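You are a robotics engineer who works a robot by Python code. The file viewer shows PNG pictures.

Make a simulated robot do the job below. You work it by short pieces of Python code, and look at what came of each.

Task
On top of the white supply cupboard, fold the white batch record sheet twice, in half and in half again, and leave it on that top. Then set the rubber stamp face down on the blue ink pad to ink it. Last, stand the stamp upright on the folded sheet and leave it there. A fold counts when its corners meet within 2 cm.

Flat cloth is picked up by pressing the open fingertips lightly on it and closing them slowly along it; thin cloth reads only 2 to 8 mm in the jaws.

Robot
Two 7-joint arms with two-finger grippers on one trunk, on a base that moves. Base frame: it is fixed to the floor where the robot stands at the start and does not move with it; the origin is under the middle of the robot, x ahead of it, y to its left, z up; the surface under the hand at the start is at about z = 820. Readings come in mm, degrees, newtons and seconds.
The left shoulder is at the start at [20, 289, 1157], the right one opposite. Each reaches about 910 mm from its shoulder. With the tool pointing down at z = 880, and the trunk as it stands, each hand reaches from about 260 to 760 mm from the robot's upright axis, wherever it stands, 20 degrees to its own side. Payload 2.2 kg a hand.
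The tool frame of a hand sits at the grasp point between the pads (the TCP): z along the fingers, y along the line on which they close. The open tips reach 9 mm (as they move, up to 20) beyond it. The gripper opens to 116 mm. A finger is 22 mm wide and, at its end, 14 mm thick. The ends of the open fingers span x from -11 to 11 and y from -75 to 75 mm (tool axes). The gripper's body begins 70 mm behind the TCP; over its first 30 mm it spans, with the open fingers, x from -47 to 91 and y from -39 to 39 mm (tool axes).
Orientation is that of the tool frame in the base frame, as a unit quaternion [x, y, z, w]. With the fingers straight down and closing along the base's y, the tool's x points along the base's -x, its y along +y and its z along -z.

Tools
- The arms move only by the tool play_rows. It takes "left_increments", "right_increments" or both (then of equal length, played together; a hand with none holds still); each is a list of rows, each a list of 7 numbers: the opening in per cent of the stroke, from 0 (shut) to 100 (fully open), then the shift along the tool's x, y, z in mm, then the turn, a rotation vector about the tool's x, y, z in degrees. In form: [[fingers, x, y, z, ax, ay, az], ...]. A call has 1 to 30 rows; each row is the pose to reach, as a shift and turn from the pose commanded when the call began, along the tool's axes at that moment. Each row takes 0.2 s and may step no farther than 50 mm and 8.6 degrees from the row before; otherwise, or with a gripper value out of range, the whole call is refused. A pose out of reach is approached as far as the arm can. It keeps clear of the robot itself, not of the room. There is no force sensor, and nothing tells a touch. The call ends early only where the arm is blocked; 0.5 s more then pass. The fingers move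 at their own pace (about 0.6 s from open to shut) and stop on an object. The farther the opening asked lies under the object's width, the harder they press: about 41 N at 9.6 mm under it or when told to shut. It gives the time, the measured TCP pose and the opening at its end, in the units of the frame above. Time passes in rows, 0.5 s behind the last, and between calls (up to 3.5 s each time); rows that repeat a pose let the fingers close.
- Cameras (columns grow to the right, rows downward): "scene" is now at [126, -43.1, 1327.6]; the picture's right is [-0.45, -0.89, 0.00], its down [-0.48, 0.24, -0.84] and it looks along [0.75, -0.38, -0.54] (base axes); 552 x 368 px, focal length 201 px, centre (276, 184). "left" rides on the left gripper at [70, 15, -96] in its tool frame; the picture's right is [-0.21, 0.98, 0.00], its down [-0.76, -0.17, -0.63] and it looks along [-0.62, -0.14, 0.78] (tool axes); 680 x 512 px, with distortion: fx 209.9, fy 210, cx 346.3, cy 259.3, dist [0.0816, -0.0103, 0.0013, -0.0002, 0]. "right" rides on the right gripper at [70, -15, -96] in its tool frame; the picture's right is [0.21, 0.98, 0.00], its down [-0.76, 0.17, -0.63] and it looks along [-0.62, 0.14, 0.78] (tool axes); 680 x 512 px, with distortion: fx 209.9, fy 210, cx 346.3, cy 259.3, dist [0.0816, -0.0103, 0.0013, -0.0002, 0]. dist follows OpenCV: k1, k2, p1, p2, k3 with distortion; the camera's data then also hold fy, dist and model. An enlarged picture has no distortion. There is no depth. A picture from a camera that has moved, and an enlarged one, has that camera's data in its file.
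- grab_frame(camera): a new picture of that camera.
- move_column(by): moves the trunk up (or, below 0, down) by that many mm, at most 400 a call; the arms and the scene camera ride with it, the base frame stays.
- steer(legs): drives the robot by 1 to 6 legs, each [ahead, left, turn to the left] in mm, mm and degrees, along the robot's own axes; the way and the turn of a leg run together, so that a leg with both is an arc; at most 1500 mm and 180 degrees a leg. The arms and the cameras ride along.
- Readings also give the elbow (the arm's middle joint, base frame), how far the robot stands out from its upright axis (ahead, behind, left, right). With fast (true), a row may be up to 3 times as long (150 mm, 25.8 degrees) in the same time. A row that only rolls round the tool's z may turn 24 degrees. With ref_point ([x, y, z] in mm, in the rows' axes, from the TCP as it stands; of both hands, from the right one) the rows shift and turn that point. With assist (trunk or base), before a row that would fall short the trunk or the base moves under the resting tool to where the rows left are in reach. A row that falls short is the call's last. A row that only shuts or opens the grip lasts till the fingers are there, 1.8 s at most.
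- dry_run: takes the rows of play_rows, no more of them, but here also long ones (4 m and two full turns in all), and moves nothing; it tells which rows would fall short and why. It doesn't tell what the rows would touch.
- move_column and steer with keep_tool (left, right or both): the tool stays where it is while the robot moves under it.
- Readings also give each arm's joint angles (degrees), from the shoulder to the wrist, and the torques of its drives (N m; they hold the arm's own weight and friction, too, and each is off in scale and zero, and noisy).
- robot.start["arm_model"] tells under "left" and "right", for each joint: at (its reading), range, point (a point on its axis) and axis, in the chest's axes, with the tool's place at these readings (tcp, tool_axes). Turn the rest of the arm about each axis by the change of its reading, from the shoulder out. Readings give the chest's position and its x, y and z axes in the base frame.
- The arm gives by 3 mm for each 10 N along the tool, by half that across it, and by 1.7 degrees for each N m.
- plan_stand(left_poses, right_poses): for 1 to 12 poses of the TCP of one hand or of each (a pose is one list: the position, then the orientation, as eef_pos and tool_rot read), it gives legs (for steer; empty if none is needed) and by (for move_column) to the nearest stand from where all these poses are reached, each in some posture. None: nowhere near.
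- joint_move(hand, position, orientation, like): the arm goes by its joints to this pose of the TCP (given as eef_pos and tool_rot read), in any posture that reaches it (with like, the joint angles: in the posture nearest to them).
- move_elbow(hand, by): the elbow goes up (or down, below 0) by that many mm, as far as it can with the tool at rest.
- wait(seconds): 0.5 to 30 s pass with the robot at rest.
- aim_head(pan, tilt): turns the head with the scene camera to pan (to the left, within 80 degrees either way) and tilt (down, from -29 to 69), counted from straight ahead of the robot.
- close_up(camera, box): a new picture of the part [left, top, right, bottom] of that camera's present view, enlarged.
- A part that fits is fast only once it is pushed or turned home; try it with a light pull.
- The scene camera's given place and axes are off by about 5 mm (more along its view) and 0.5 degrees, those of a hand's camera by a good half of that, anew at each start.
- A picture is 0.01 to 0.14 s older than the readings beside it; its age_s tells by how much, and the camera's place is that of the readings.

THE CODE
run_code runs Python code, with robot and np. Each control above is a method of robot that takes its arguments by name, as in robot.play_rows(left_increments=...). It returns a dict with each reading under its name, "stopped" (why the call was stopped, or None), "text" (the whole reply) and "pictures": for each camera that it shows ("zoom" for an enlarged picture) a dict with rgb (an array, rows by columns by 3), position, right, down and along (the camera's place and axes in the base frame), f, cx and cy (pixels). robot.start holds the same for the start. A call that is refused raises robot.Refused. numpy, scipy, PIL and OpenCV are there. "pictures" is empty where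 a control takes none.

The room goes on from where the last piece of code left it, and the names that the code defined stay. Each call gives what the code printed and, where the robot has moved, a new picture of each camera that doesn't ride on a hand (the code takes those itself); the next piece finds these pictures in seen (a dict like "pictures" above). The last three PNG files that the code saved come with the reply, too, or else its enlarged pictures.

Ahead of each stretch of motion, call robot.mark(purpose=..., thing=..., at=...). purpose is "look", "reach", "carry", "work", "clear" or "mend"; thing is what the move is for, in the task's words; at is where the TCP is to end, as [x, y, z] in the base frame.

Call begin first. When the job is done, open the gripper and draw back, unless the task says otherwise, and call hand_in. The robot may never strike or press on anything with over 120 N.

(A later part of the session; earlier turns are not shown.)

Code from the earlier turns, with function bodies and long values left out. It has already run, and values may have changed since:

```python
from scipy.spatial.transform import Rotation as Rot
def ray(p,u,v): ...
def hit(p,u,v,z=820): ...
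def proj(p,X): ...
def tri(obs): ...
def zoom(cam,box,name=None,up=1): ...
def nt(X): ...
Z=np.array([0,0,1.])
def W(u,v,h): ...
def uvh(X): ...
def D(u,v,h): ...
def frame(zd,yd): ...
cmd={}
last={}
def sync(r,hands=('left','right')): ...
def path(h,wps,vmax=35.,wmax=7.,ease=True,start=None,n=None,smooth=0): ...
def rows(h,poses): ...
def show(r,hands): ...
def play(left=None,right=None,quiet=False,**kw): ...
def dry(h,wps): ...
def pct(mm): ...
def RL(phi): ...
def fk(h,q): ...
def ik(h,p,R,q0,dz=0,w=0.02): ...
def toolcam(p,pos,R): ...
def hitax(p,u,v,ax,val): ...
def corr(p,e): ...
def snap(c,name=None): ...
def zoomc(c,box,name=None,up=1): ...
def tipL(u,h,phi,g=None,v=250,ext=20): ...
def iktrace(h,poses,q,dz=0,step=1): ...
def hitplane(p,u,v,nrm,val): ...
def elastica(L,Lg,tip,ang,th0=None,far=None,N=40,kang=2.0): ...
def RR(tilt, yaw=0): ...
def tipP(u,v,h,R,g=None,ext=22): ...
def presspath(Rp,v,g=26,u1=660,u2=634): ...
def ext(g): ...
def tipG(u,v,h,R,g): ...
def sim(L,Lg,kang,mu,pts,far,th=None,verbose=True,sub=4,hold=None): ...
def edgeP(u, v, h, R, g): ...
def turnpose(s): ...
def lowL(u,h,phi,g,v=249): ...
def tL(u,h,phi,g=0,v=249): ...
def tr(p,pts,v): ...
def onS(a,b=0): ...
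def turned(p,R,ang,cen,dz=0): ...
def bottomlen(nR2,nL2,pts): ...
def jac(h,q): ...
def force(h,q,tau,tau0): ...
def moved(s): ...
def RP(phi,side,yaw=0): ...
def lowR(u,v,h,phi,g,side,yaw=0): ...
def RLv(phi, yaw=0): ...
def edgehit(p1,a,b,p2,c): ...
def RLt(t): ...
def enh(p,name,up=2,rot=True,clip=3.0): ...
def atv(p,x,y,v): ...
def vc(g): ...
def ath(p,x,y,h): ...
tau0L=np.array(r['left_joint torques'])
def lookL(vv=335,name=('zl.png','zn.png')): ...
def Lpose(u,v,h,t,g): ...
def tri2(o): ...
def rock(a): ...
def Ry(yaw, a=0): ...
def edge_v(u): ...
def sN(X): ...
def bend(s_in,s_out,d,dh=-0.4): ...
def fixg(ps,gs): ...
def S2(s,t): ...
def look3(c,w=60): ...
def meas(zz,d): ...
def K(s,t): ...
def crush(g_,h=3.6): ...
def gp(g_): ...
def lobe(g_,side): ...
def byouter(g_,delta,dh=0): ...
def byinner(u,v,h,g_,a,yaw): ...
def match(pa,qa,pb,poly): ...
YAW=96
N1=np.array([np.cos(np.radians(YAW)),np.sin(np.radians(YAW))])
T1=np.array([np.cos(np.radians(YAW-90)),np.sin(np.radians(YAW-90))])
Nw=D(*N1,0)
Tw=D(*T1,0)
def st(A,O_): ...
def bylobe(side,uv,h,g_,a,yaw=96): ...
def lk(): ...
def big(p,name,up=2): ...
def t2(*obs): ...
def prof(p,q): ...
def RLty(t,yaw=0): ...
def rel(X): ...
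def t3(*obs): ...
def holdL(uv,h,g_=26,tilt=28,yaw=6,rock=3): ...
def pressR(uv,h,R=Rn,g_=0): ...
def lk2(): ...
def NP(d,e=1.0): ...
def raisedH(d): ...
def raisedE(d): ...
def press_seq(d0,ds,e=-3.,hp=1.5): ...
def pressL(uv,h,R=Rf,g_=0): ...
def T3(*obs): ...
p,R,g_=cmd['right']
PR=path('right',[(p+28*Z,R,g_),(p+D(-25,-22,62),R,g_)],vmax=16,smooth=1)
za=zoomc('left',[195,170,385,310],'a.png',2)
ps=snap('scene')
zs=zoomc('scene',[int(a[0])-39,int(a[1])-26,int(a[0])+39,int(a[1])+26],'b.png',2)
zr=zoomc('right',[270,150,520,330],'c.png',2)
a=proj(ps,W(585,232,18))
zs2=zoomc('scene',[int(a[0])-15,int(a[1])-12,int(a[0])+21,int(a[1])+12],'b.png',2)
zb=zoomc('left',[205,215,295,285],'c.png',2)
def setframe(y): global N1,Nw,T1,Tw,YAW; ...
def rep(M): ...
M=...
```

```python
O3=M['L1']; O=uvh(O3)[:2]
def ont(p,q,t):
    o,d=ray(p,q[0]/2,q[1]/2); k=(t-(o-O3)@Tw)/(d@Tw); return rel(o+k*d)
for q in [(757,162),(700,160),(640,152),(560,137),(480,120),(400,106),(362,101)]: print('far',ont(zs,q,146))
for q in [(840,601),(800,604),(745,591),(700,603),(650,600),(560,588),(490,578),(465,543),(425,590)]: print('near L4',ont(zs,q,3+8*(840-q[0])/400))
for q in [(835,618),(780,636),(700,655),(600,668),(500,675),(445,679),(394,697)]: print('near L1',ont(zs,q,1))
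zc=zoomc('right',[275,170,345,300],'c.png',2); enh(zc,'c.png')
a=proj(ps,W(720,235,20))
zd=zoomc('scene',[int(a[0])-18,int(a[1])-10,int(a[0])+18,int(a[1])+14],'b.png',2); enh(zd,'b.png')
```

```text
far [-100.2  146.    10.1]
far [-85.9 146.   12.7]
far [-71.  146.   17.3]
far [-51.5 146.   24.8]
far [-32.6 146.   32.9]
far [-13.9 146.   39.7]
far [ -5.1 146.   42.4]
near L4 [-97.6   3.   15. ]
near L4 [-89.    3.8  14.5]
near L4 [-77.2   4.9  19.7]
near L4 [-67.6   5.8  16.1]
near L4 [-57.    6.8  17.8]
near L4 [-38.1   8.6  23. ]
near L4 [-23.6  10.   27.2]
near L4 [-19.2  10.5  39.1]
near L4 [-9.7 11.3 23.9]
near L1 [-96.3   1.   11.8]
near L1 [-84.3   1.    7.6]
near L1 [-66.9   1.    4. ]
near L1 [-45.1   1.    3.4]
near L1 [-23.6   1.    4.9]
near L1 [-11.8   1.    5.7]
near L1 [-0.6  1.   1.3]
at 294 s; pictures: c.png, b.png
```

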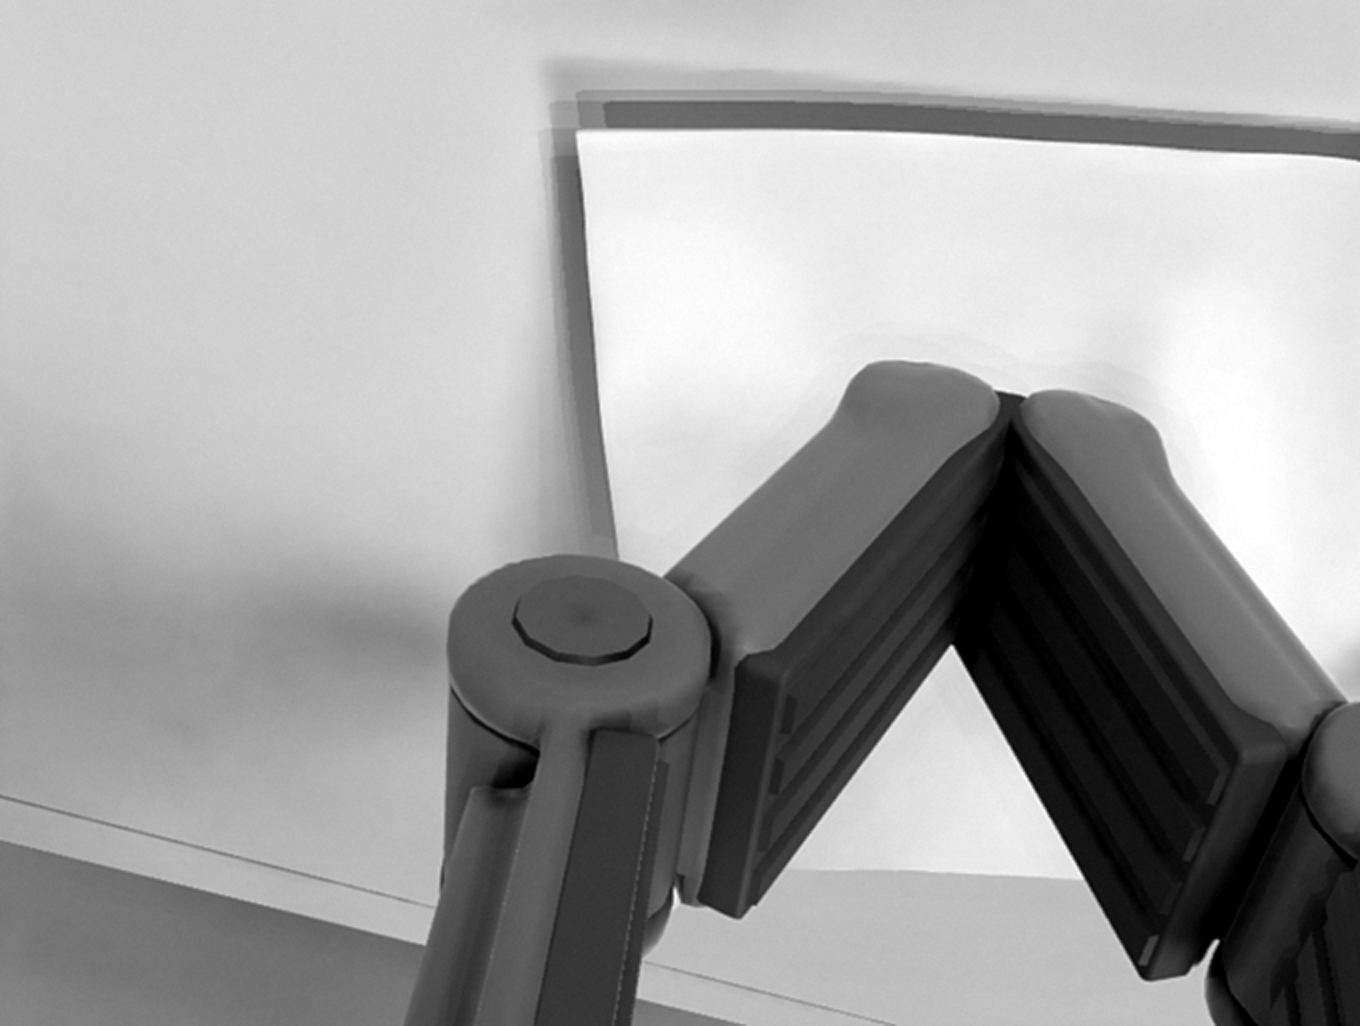

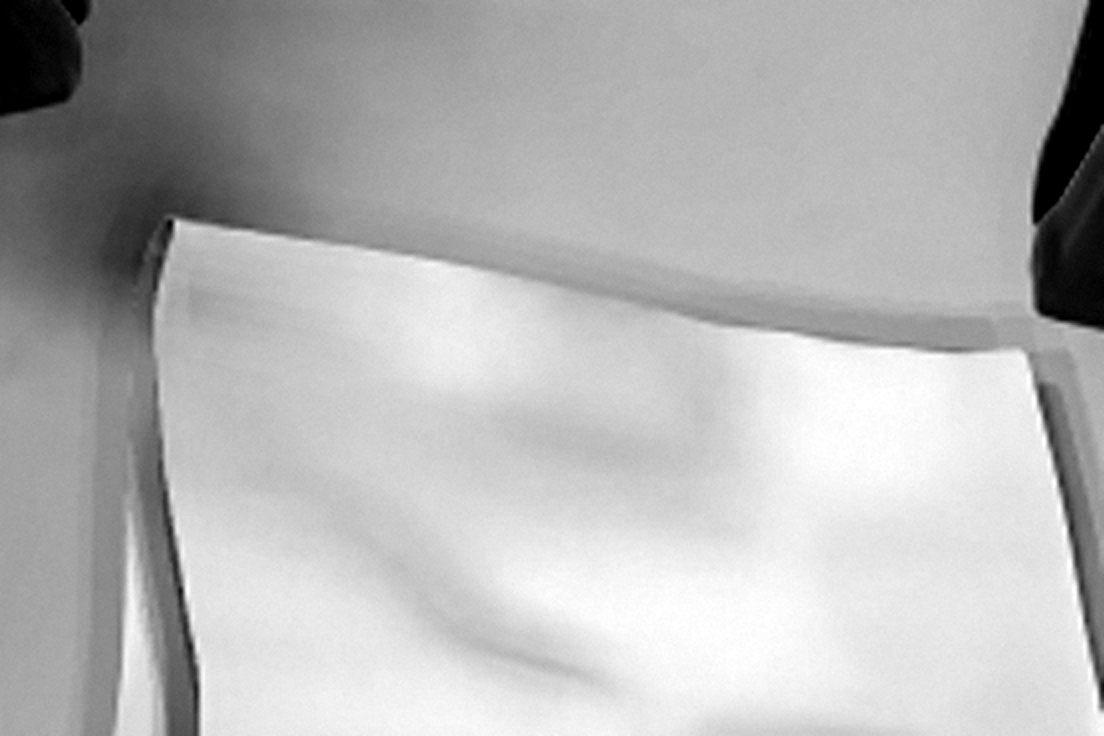

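```python
def UV(s,t): return O+s*N1+t*T1
Rf=RLty(6,YAW-90)
def flatL(uv,h,g_,R=None):
    R=R or Rf
    return (W(uv[0]+1.0,uv[1]+1.5,h)-R.apply([0,0,ext(g_)]),R,g_)
PL=path('left',[flatL(UV(-12,138),56,16)],vmax=12,wmax=5)
Rg=RR(30,6.5+45)
PR=path('right',[(W(702,-19.5,58)-85*Rg.apply([0,0,1])+D(0,55,25),Rg,55)],vmax=22,wmax=7)
print(len(PL),len(PR),uvh(PR[-1][0]))
n=max(len(PL),len(PR)); PL=path('left',[flatL(UV(-12,138),56,16)],n=n)
print(robot.dry_run(left_increments=rows('left',PL),right_increments=rows('right',PR))['text'])
for p in PR[::2]: print(uvh(p[0]),'cam',uvh(p[0]+p[1].apply([70,-15,-96])))
```

```text
5 10 [675.5   2.2 156.6]
every row is in reach
[697.  151.7  84.1] cam [724.1  61.2 157.7]
[692.1 117.6 100.7] cam [700.8  19.7 169.2]
[686.8  80.7 118.6] cam [674.7 -20.9 180.9]
[681.5  43.8 136.5] cam [648.4 -56.9 192.2]
[676.6   9.6 153. ] cam [624.6 -86.3 202.5]
at 294 s; pictures: scene
```

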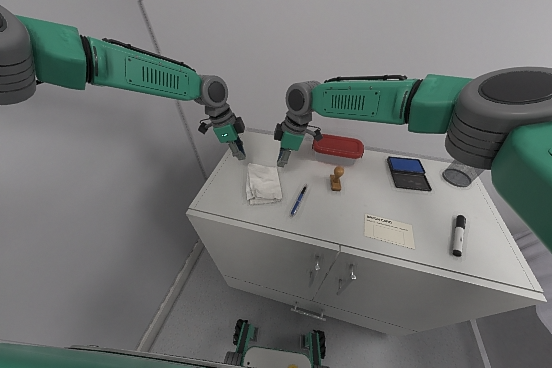

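```python
p,R,g_=cmd['right']
PL=path('left',[flatL(UV(-12,138),56,16)],vmax=12,wmax=5)
PR=path('right',[(p+D(-22,-48,4),R,g_)],n=len(PL))
robot.mark(purpose='work',thing='batch record sheet',at=[float(x) for x in PL[-1][0]])
r=play(left=PL,right=PR)
za=zoomc('left',[270,160,430,300],'a.png',2)
pr=snap('right'); a=proj(pr,W(*UV(-50,120),20))
zr=zoomc('right',[int(a[0])-70,int(a[1])-60,int(a[0])+90,int(a[1])+70],'c.png',2)
```

```text
left uvh [697.9 268.1  74. ] err [-1.4 -0.5 -1.1] rot err 0.6 gap 17.2 elbow nt [ 409.   485.4 1265.8] q [110.3, 13.8, 42.3, 76.6, -51.6, -51.5, -33.9] tau [29.78, 0.52, 2.75, -5.83, 0.06, 0.27, -0.25]
right uvh [675.4 111.7  84.2] err [-0.6  0.6 -0.4] rot err 0.2 gap 0.0 elbow nt [ 525.7 -186.  1194.7] q [96.4, 10.1, 69.6, 72.9, -68.2, -61.7, -39.3] tau [25.16, 0.66, 8.66, -2.28, 0.07, 0.46, 0.08]
chest [131.3, 27.2, 1162.1] stopped None
at 296 s; pictures: scene, a.png, c.png
```

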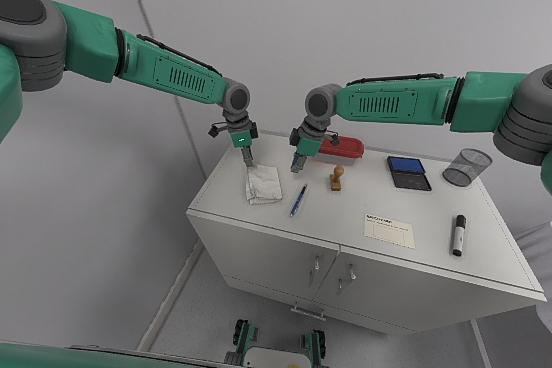

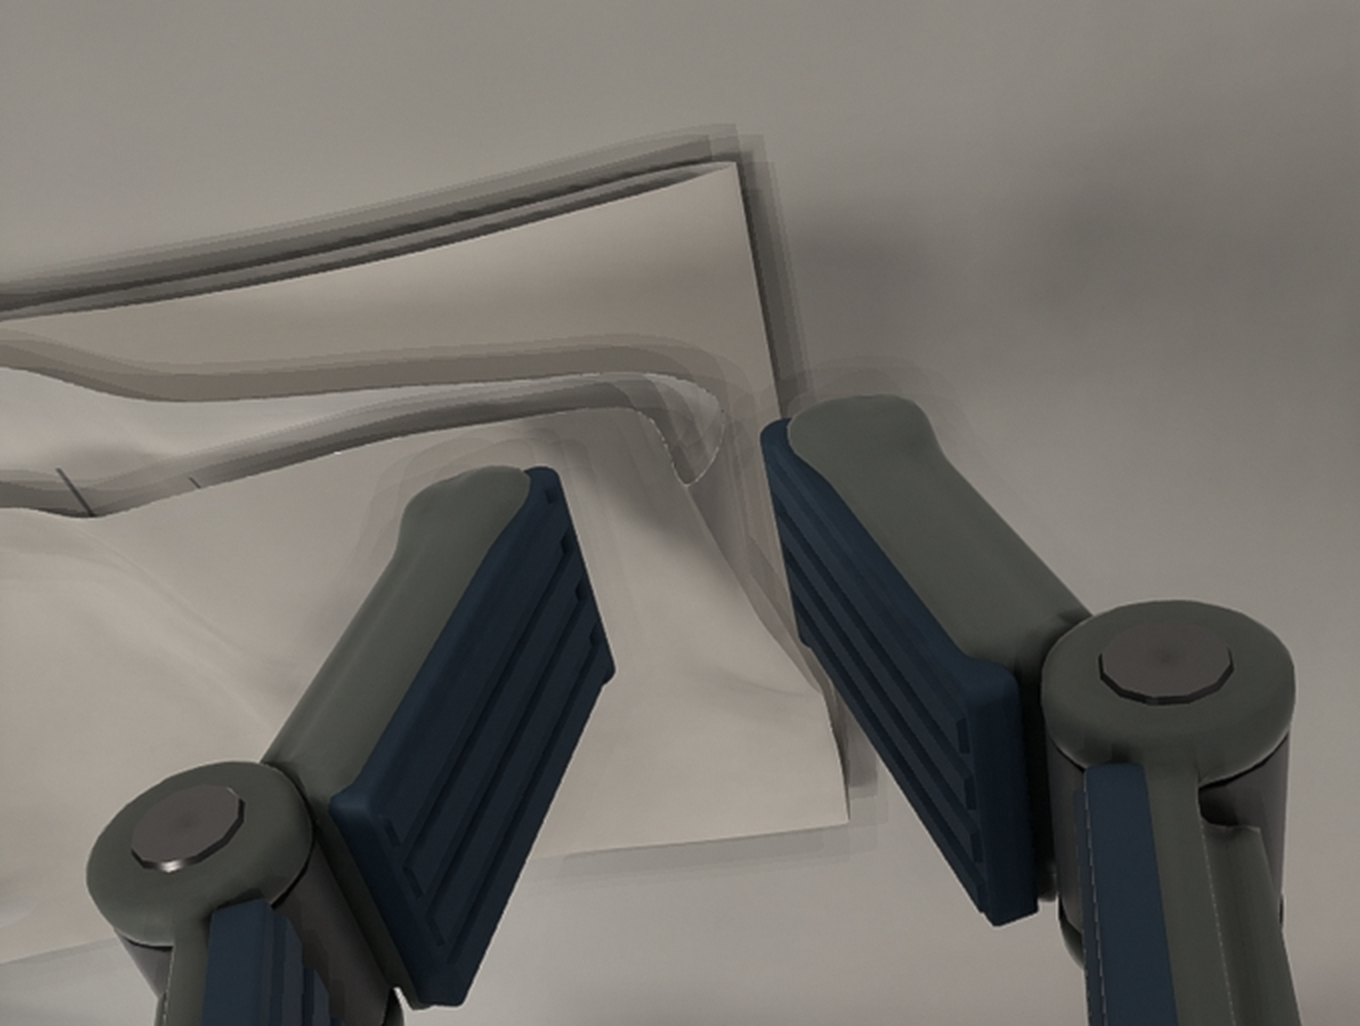

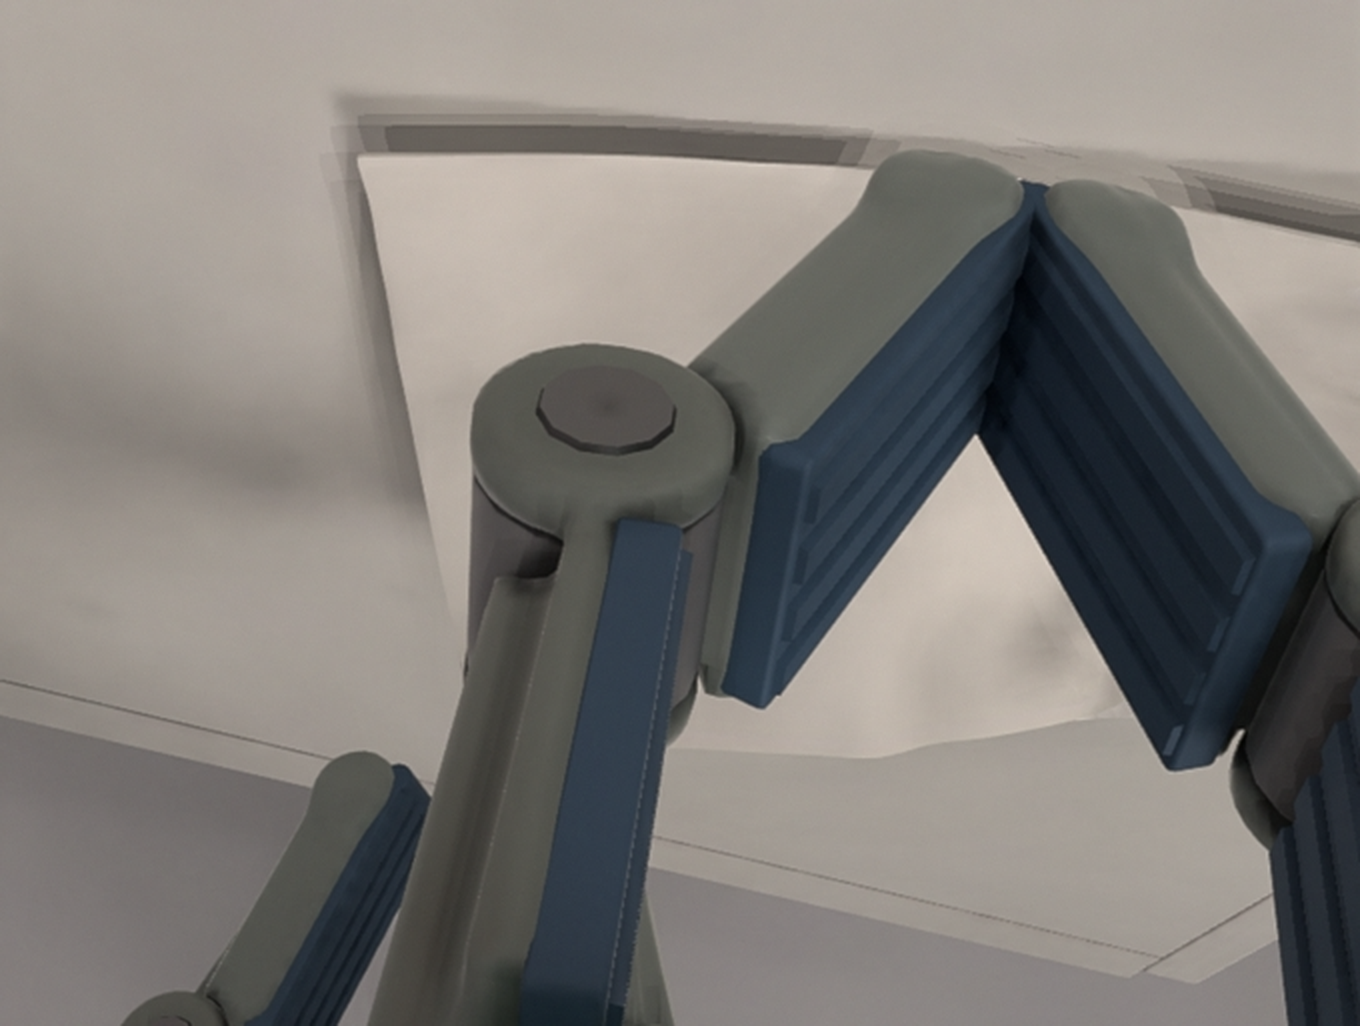

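```python
X,e_=T3((za,(690,485)),(zd,(175,218))); print('apex',rel(X),e_); sa=rel(X)[0]
def ons(p,q,s):
    o,d=ray(p,q[0]/2,q[1]/2); k=(s-(o-O3)@Nw)/(d@Nw); return rel(o+k*d)
for q in [(690,485),(665,440),(640,412),(590,408),(400,435),(90,517)]: print('L4',ons(za,q,sa+1))
for q in [(712,460),(724,420),(700,388),(640,373),(400,388),(170,402)]: print('L3',ons(za,q,sa+3))
print('bottom',rel(hit(za,736/2,162/2,816+4)), 'nose far',rel(hit(za,849/2,820/2,816+10)))
for q,h in [((760,615),33),((822,690),22)]: print(rel(hit(za,q[0]/2,q[1]/2,816+h)))
p,R,g_=cmd['left']; rr=last['r']; p=np.array(rr['left_eef_pos'])
for sg in (-1,1): print('lobe',rel(p+R.apply(lobe(g_,sg))))
```

```text
apex [ -6.3 141.3  47.4] [0.8, 0.8]
L4 [ -5.3 141.9  49.9]
L4 [ -5.3 139.9  42.7]
L4 [ -5.3 137.7  37.6]
L4 [ -5.3 132.9  35.3]
L4 [ -5.3 114.2  33.5]
L4 [-5.3 83.  37.1]
L3 [ -3.3 144.2  49.7]
L3 [ -3.3 145.5  44.3]
L3 [ -3.3 143.7  38.6]
L3 [ -3.3 138.2  34.3]
L3 [ -3.3 114.4  28.6]
L3 [-3.3 89.2 22.4]
bottom [  0.1 149.8   4. ] nose far [-99.7 148.6  10. ]
[-36.6 144.1  33. ]
[-60.4 148.7  22. ]
lobe [-10.5 123.9  58.9]
lobe [-10.5 151.9  58.9]
at 296 s; pictures: none, as the robot has not moved
```

```python
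def RLs(rock,tilt=2): return Rot.from_rotvec(np.radians(rock)*Nw)*RLty(tilt,YAW-90)
def nearL(s,t,h,g_,rock,side=-1,tilt=2):
    R=RLs(rock,tilt); uv=UV(s,t); return (W(uv[0]+1.0,uv[1]+1.0,h+4)-R.apply(lobe(g_,side)),R,g_)
PL=path('left',[nearL(-15,117,50,3,-8)],vmax=10,wmax=4)
PL+=path('left',[nearL(-13,117,28,3,-9),nearL(-10,117,4.5,3,-10)],vmax=10,start=PL[-1])
PL+=[nearL(-10,117,h,g_,a) for h,g_,a in [(4.3,7,-9),(4,11,-7),(3.7,15,-5.5),(3.4,19,-4.5),(3.2,23,-3.5),(3,23,-1),(1,23,1.5),(0,23,2),(0,23,2)]]
print(len(PL),robot.dry_run(left_increments=rows('left',PL))['text'])
r=play(left=PL)
print(force('left',r['left_joint angles'],r['left_joint torques'],tau0L))
za=zoomc('left',[150,170,430,320],'a.png',2)
zb=zoomc('left',[300,175,420,290],'c.png',2)
ps=snap('scene'); a=proj(ps,W(650,215,15))
zs=zoomc('scene',[int(a[0])-39,int(a[1])-26,int(a[0])+39,int(a[1])+26],'b.png',2); enh(zs,'b.png')
```

```text
20 every row is in reach
left uvh [697.3 266.8  25.3] err [ 0.4 -1.1  6.1] rot err 0.6 gap 25.7 elbow nt [ 422.   460.6 1234. ] q [104.7, 9.5, 40.1, 70.1, -50.7, -53.0, -35.2] tau [21.36, -0.39, 0.92, -2.41, 0.11, -0.07, -0.29]
chest [129.6, 27.4, 1163.4] stopped None
[ 0.1 -3.3  2.5]
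at 300 s; pictures: scene, a.png, c.png, b.png
```

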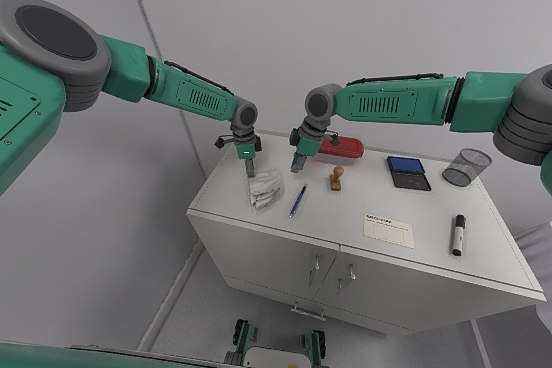

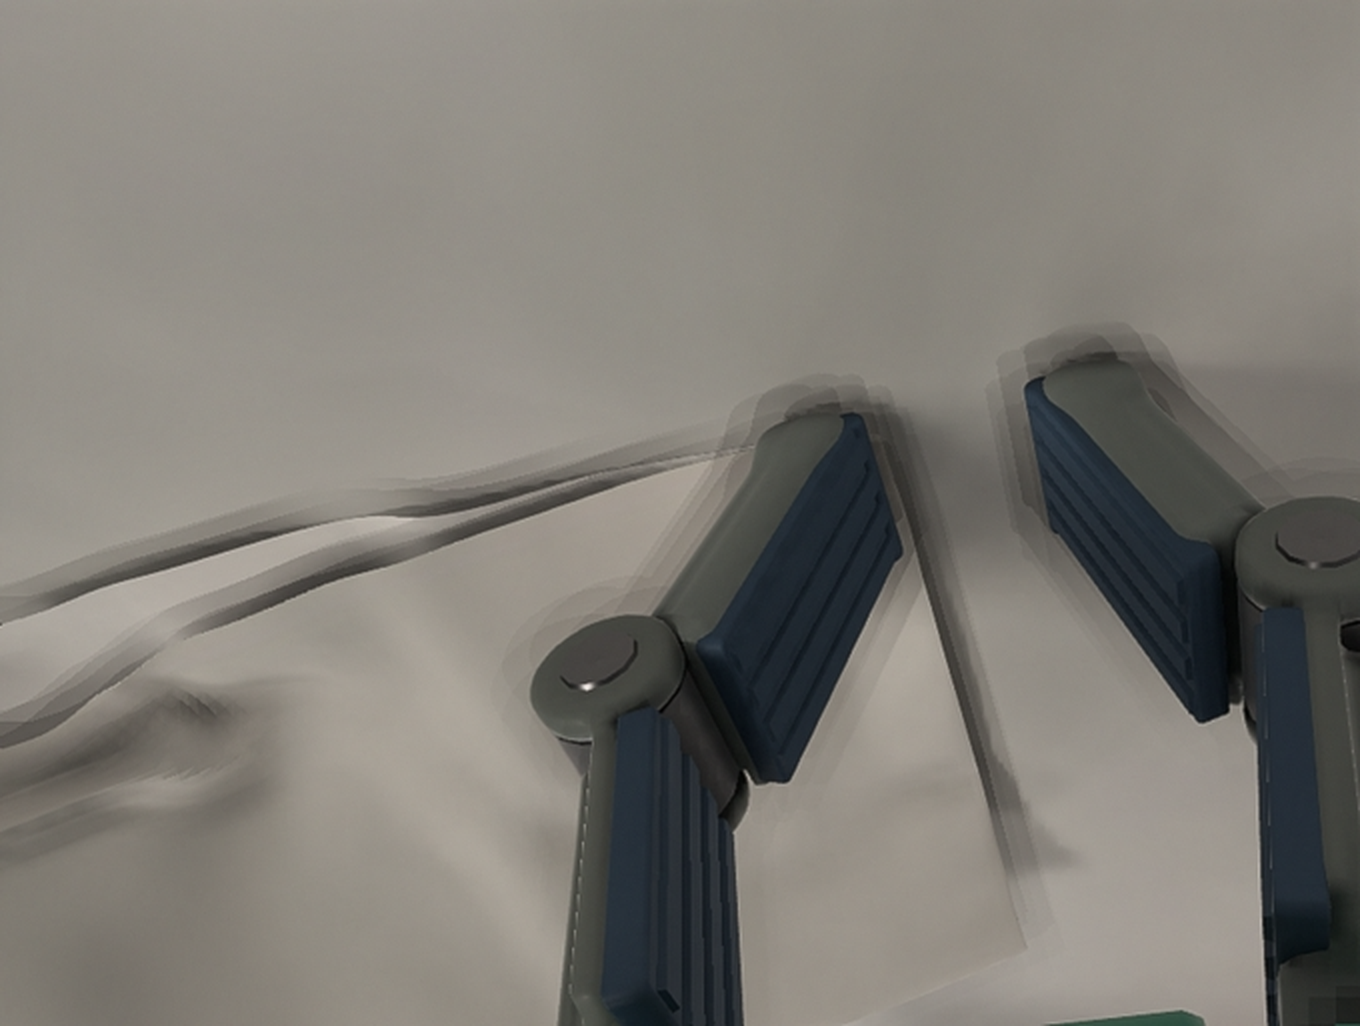

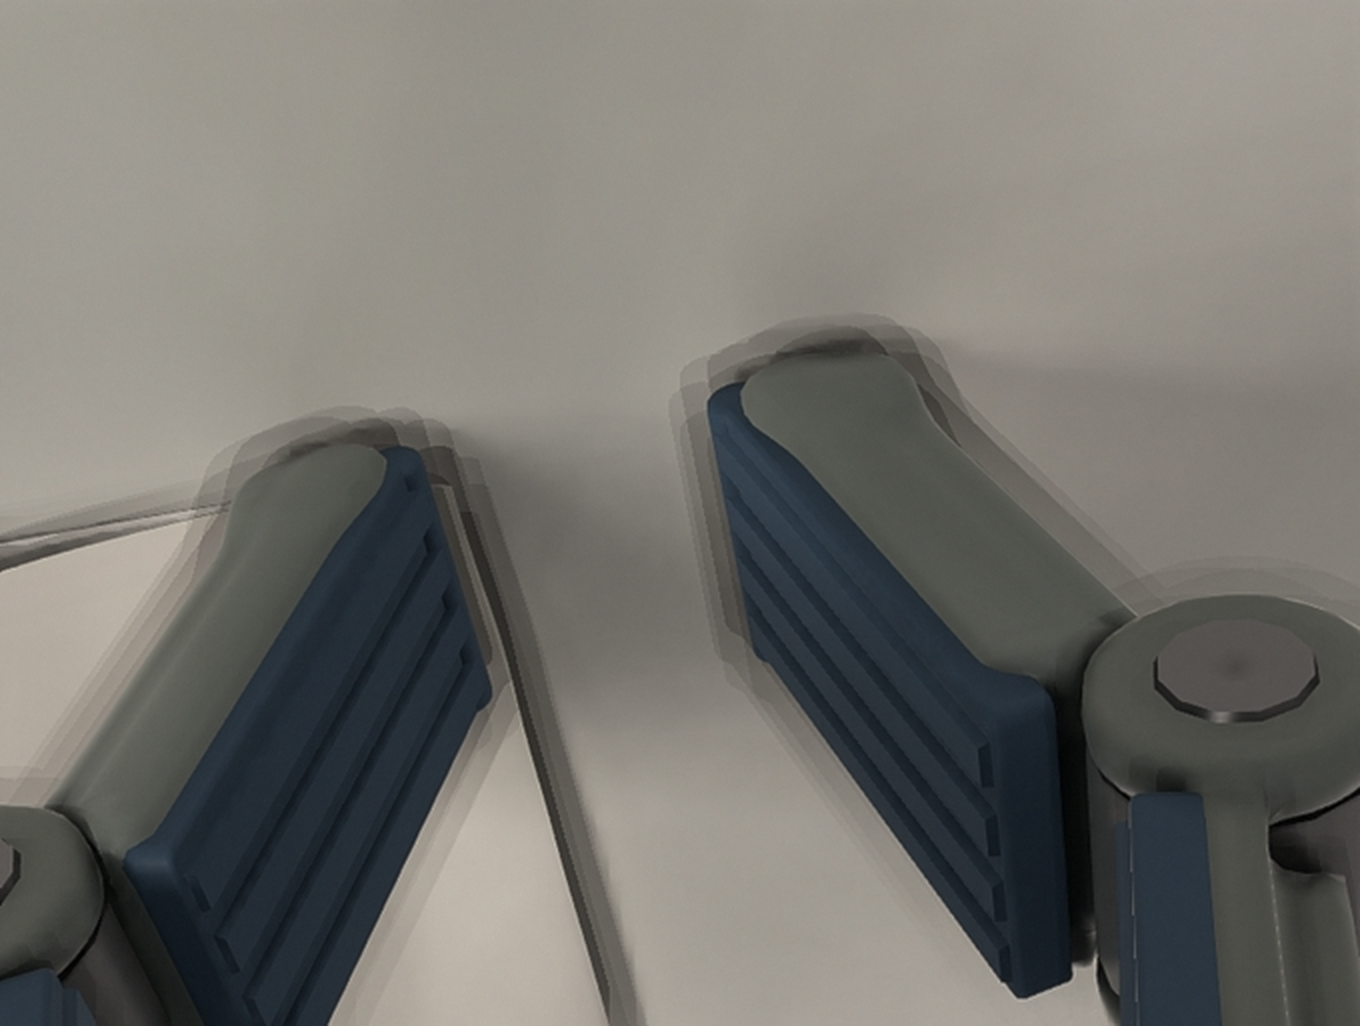

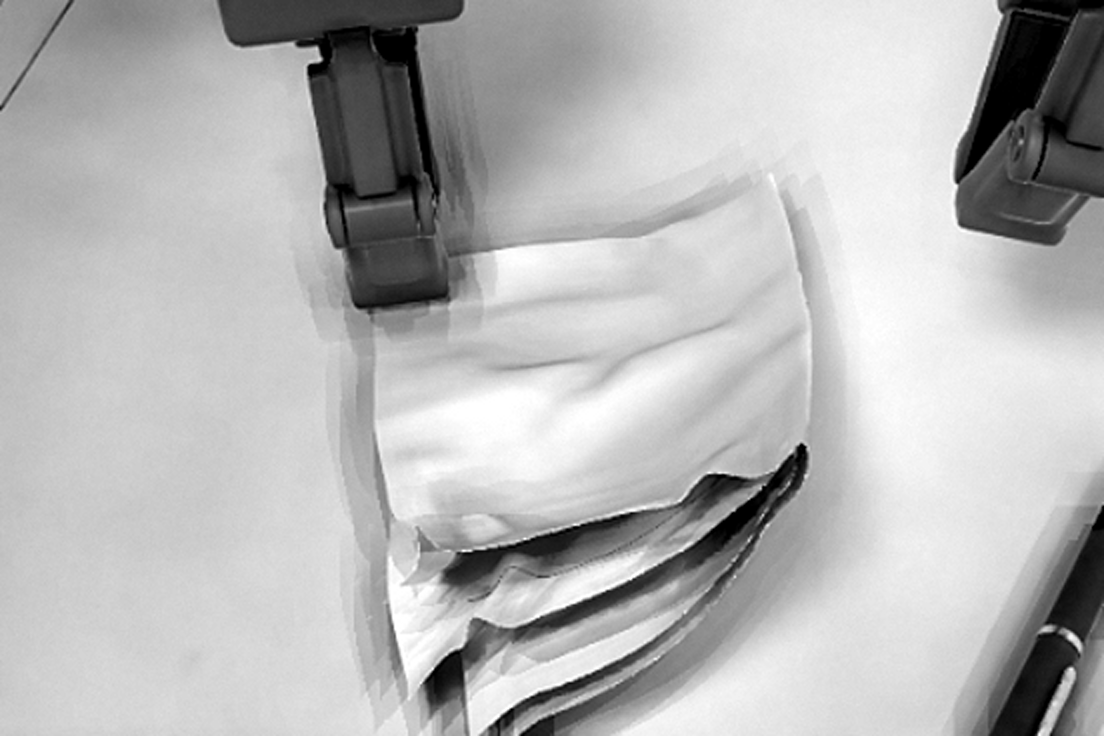

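```python
p,R,g_=cmd['left']
PL=[(p+dz*Z+dd*Nw,R,g_) for dz,dd in [(5,0),(10,0),(16,0),(23,-0.5),(31,-1),(40,-1),(49,2),(57,8),(62,16),(64,22)]]
robot.mark(purpose='clear',thing='batch record sheet',at=[float(x) for x in PL[-1][0]])
r=play(left=PL)
za=zoomc('left',[130,150,400,320],'a.png',2)
ps=snap('scene'); a=proj(ps,W(630,212,15))
zs=zoomc('scene',[int(a[0])-39,int(a[1])-26,int(a[0])+39,int(a[1])+26],'b.png',2); enh(zs,'b.png')
zr=zoomc('right',[270,180,520,340],'c.png',2)
```

```text
left uvh [689.6 287.2  81.9] err [-0.1 -1.5 -1.3] rot err 0.7 gap 25.0 elbow nt [ 404.9  485.9 1271.8] q [111.5, 14.0, 41.2, 76.0, -50.3, -56.3, -35.2] tau [28.12, -0.07, 2.91, -6.75, 0.08, 0.0, -0.26]
chest [130.3, 27.0, 1164.5] stopped None
at 302 s; pictures: scene, a.png, b.png, c.png
```

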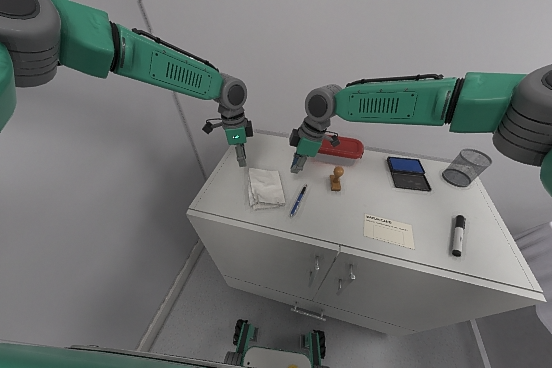

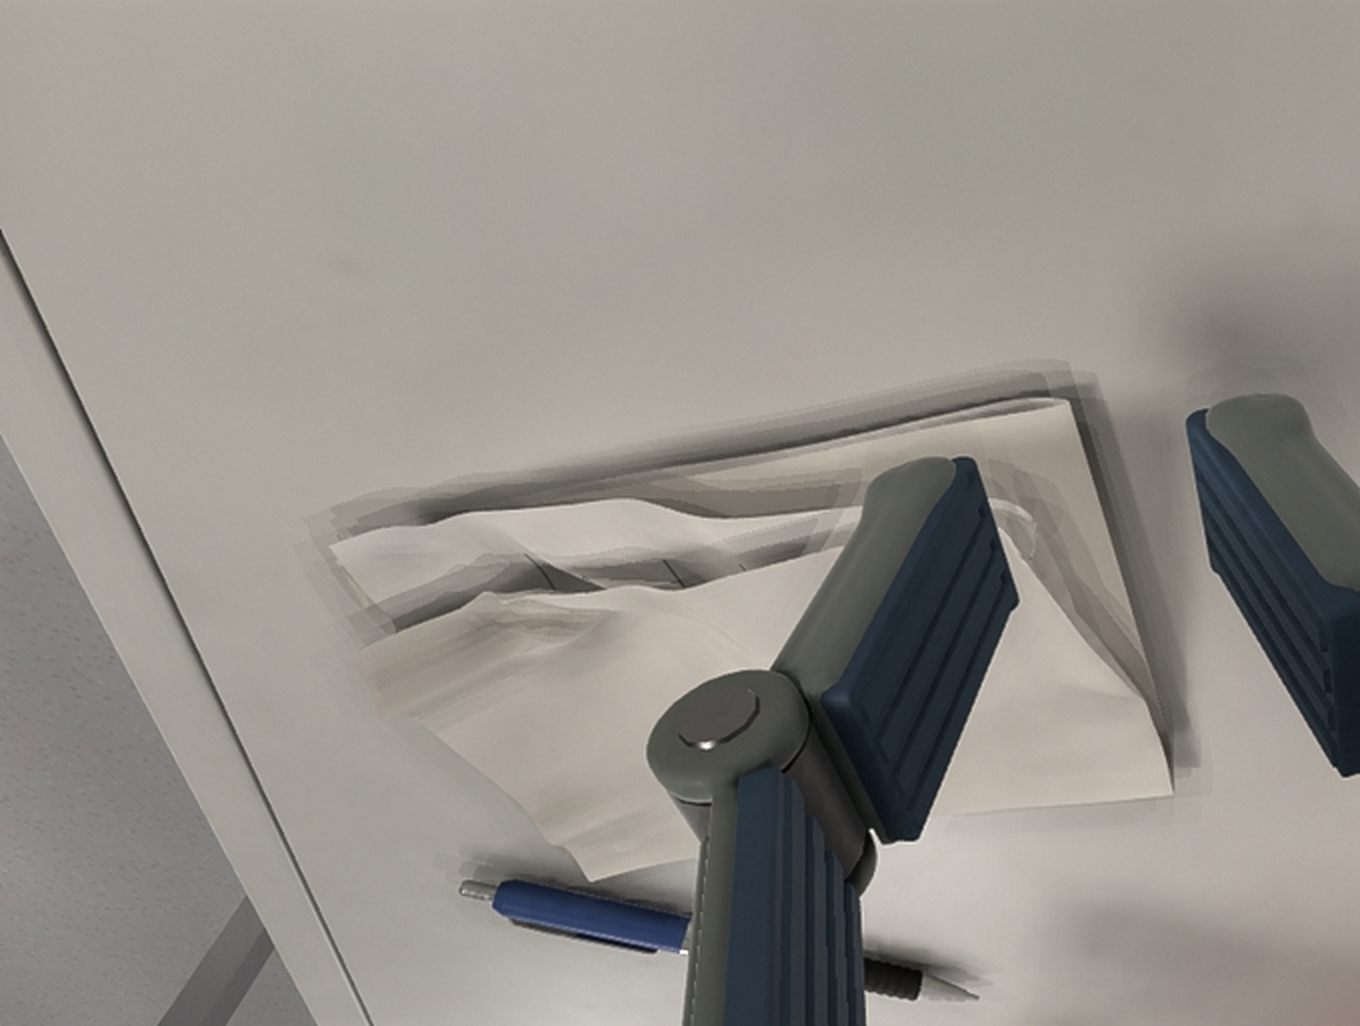

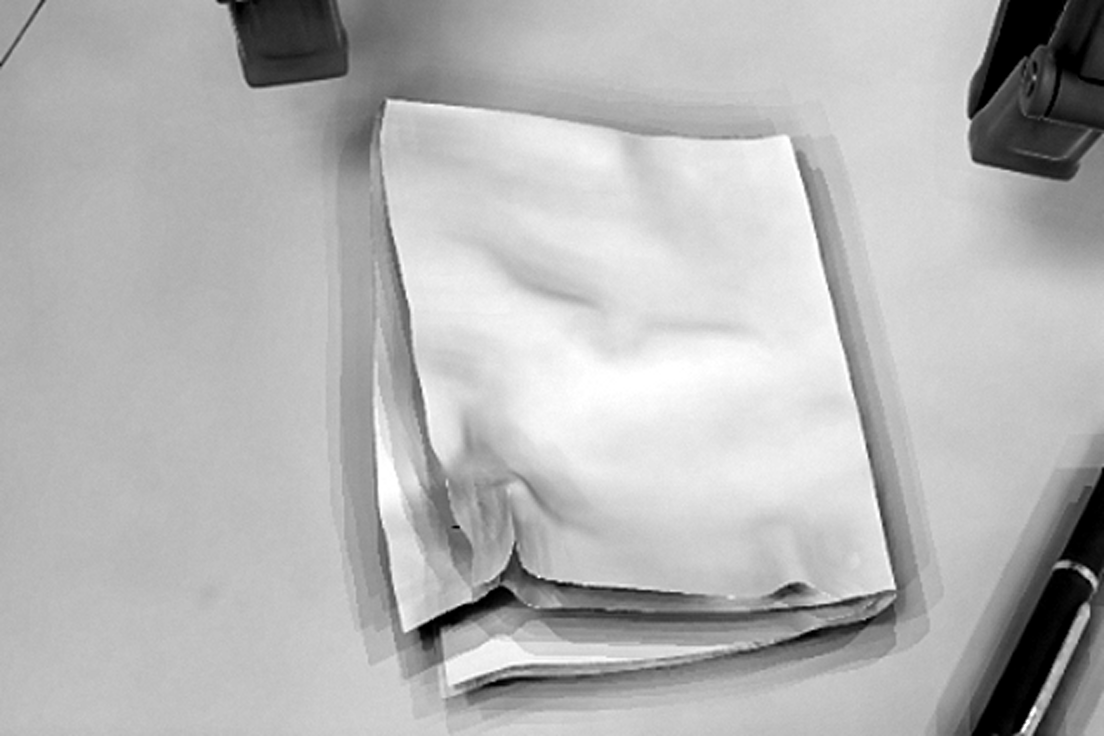

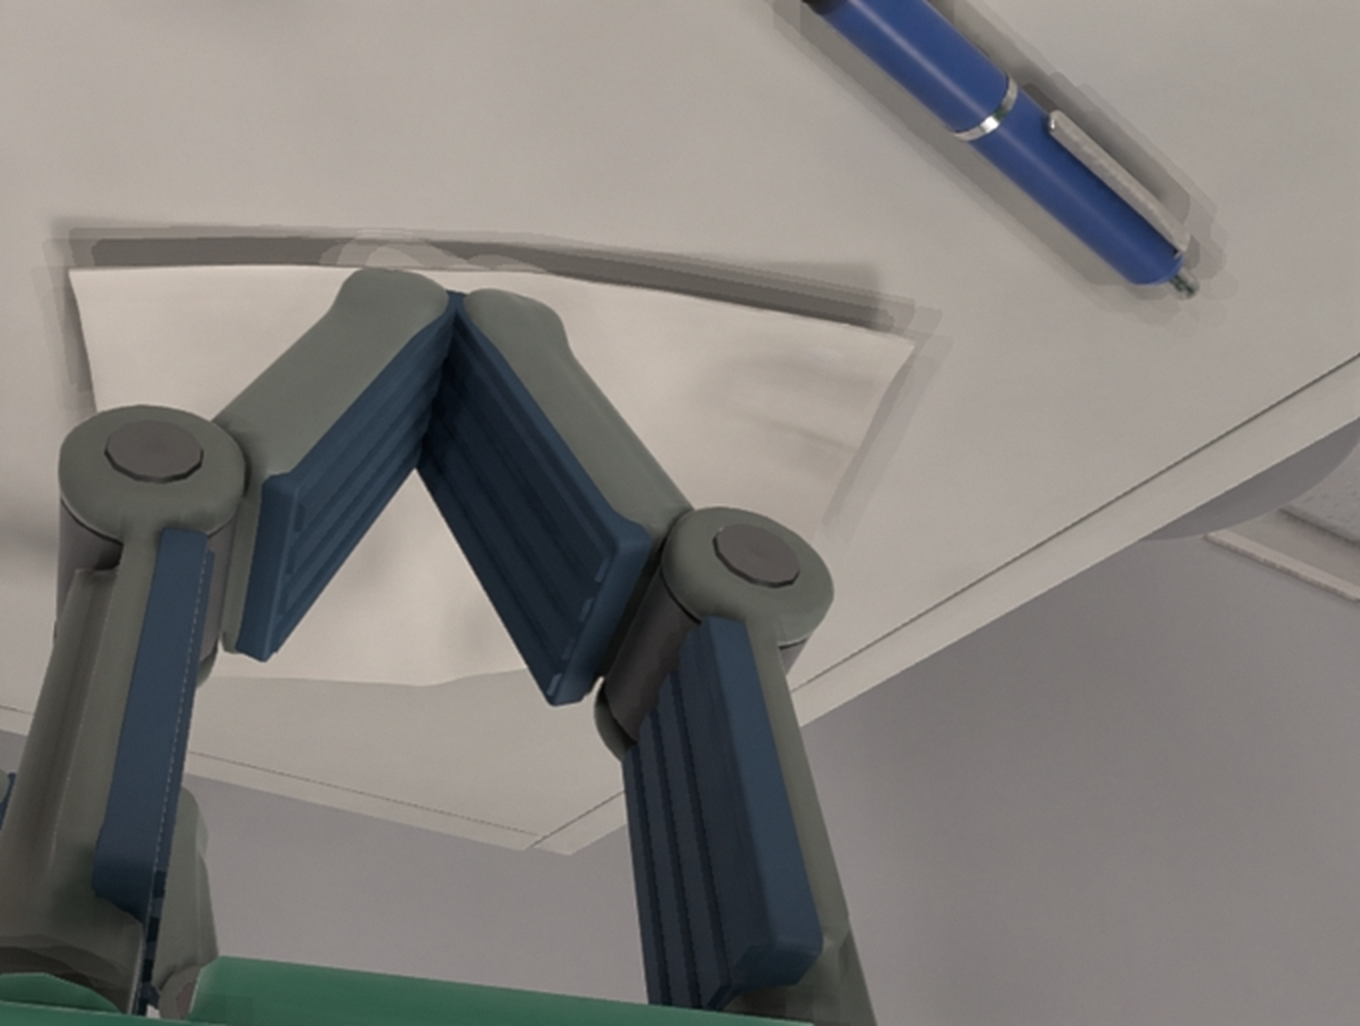

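```python
zb=zoomc('left',[315,195,375,265],'a.png',2); enh(zb,'a.png')
zc=zoomc('left',[190,225,270,295],'c.png',2); enh(zc,'c.png')
a=proj(ps,W(565,215,18))
zs2=zoomc('scene',[int(a[0])-15,int(a[1])-12,int(a[0])+21,int(a[1])+12],'b.png',2); enh(zs2,'b.png')
print('nose near',t2((za,(591,881)),(zs,(896,590)),(zr,(914,344))))
print('nose far',t2((za,(1172,795)),(zs,(790,136)),(zr,(69,269))))
print('far top',t2((za,(1030,560)),(zs,(386,99))))
print('far bottom',ath(za,1069/2,401/2,4))
```

```text
nose near (array([585.1, 127.8,  15.5]), [1.9, 0.7, 2.1])
nose far (array([720.1, 176.6,  10.9]), [1.3, 0.4, 1.5])
far top (array([682.9, 265. ,  43. ]), [0.5, 0.5])
far bottom [687.3 269.1   4. ]
at 302 s; pictures: a.png, c.png, b.png
```

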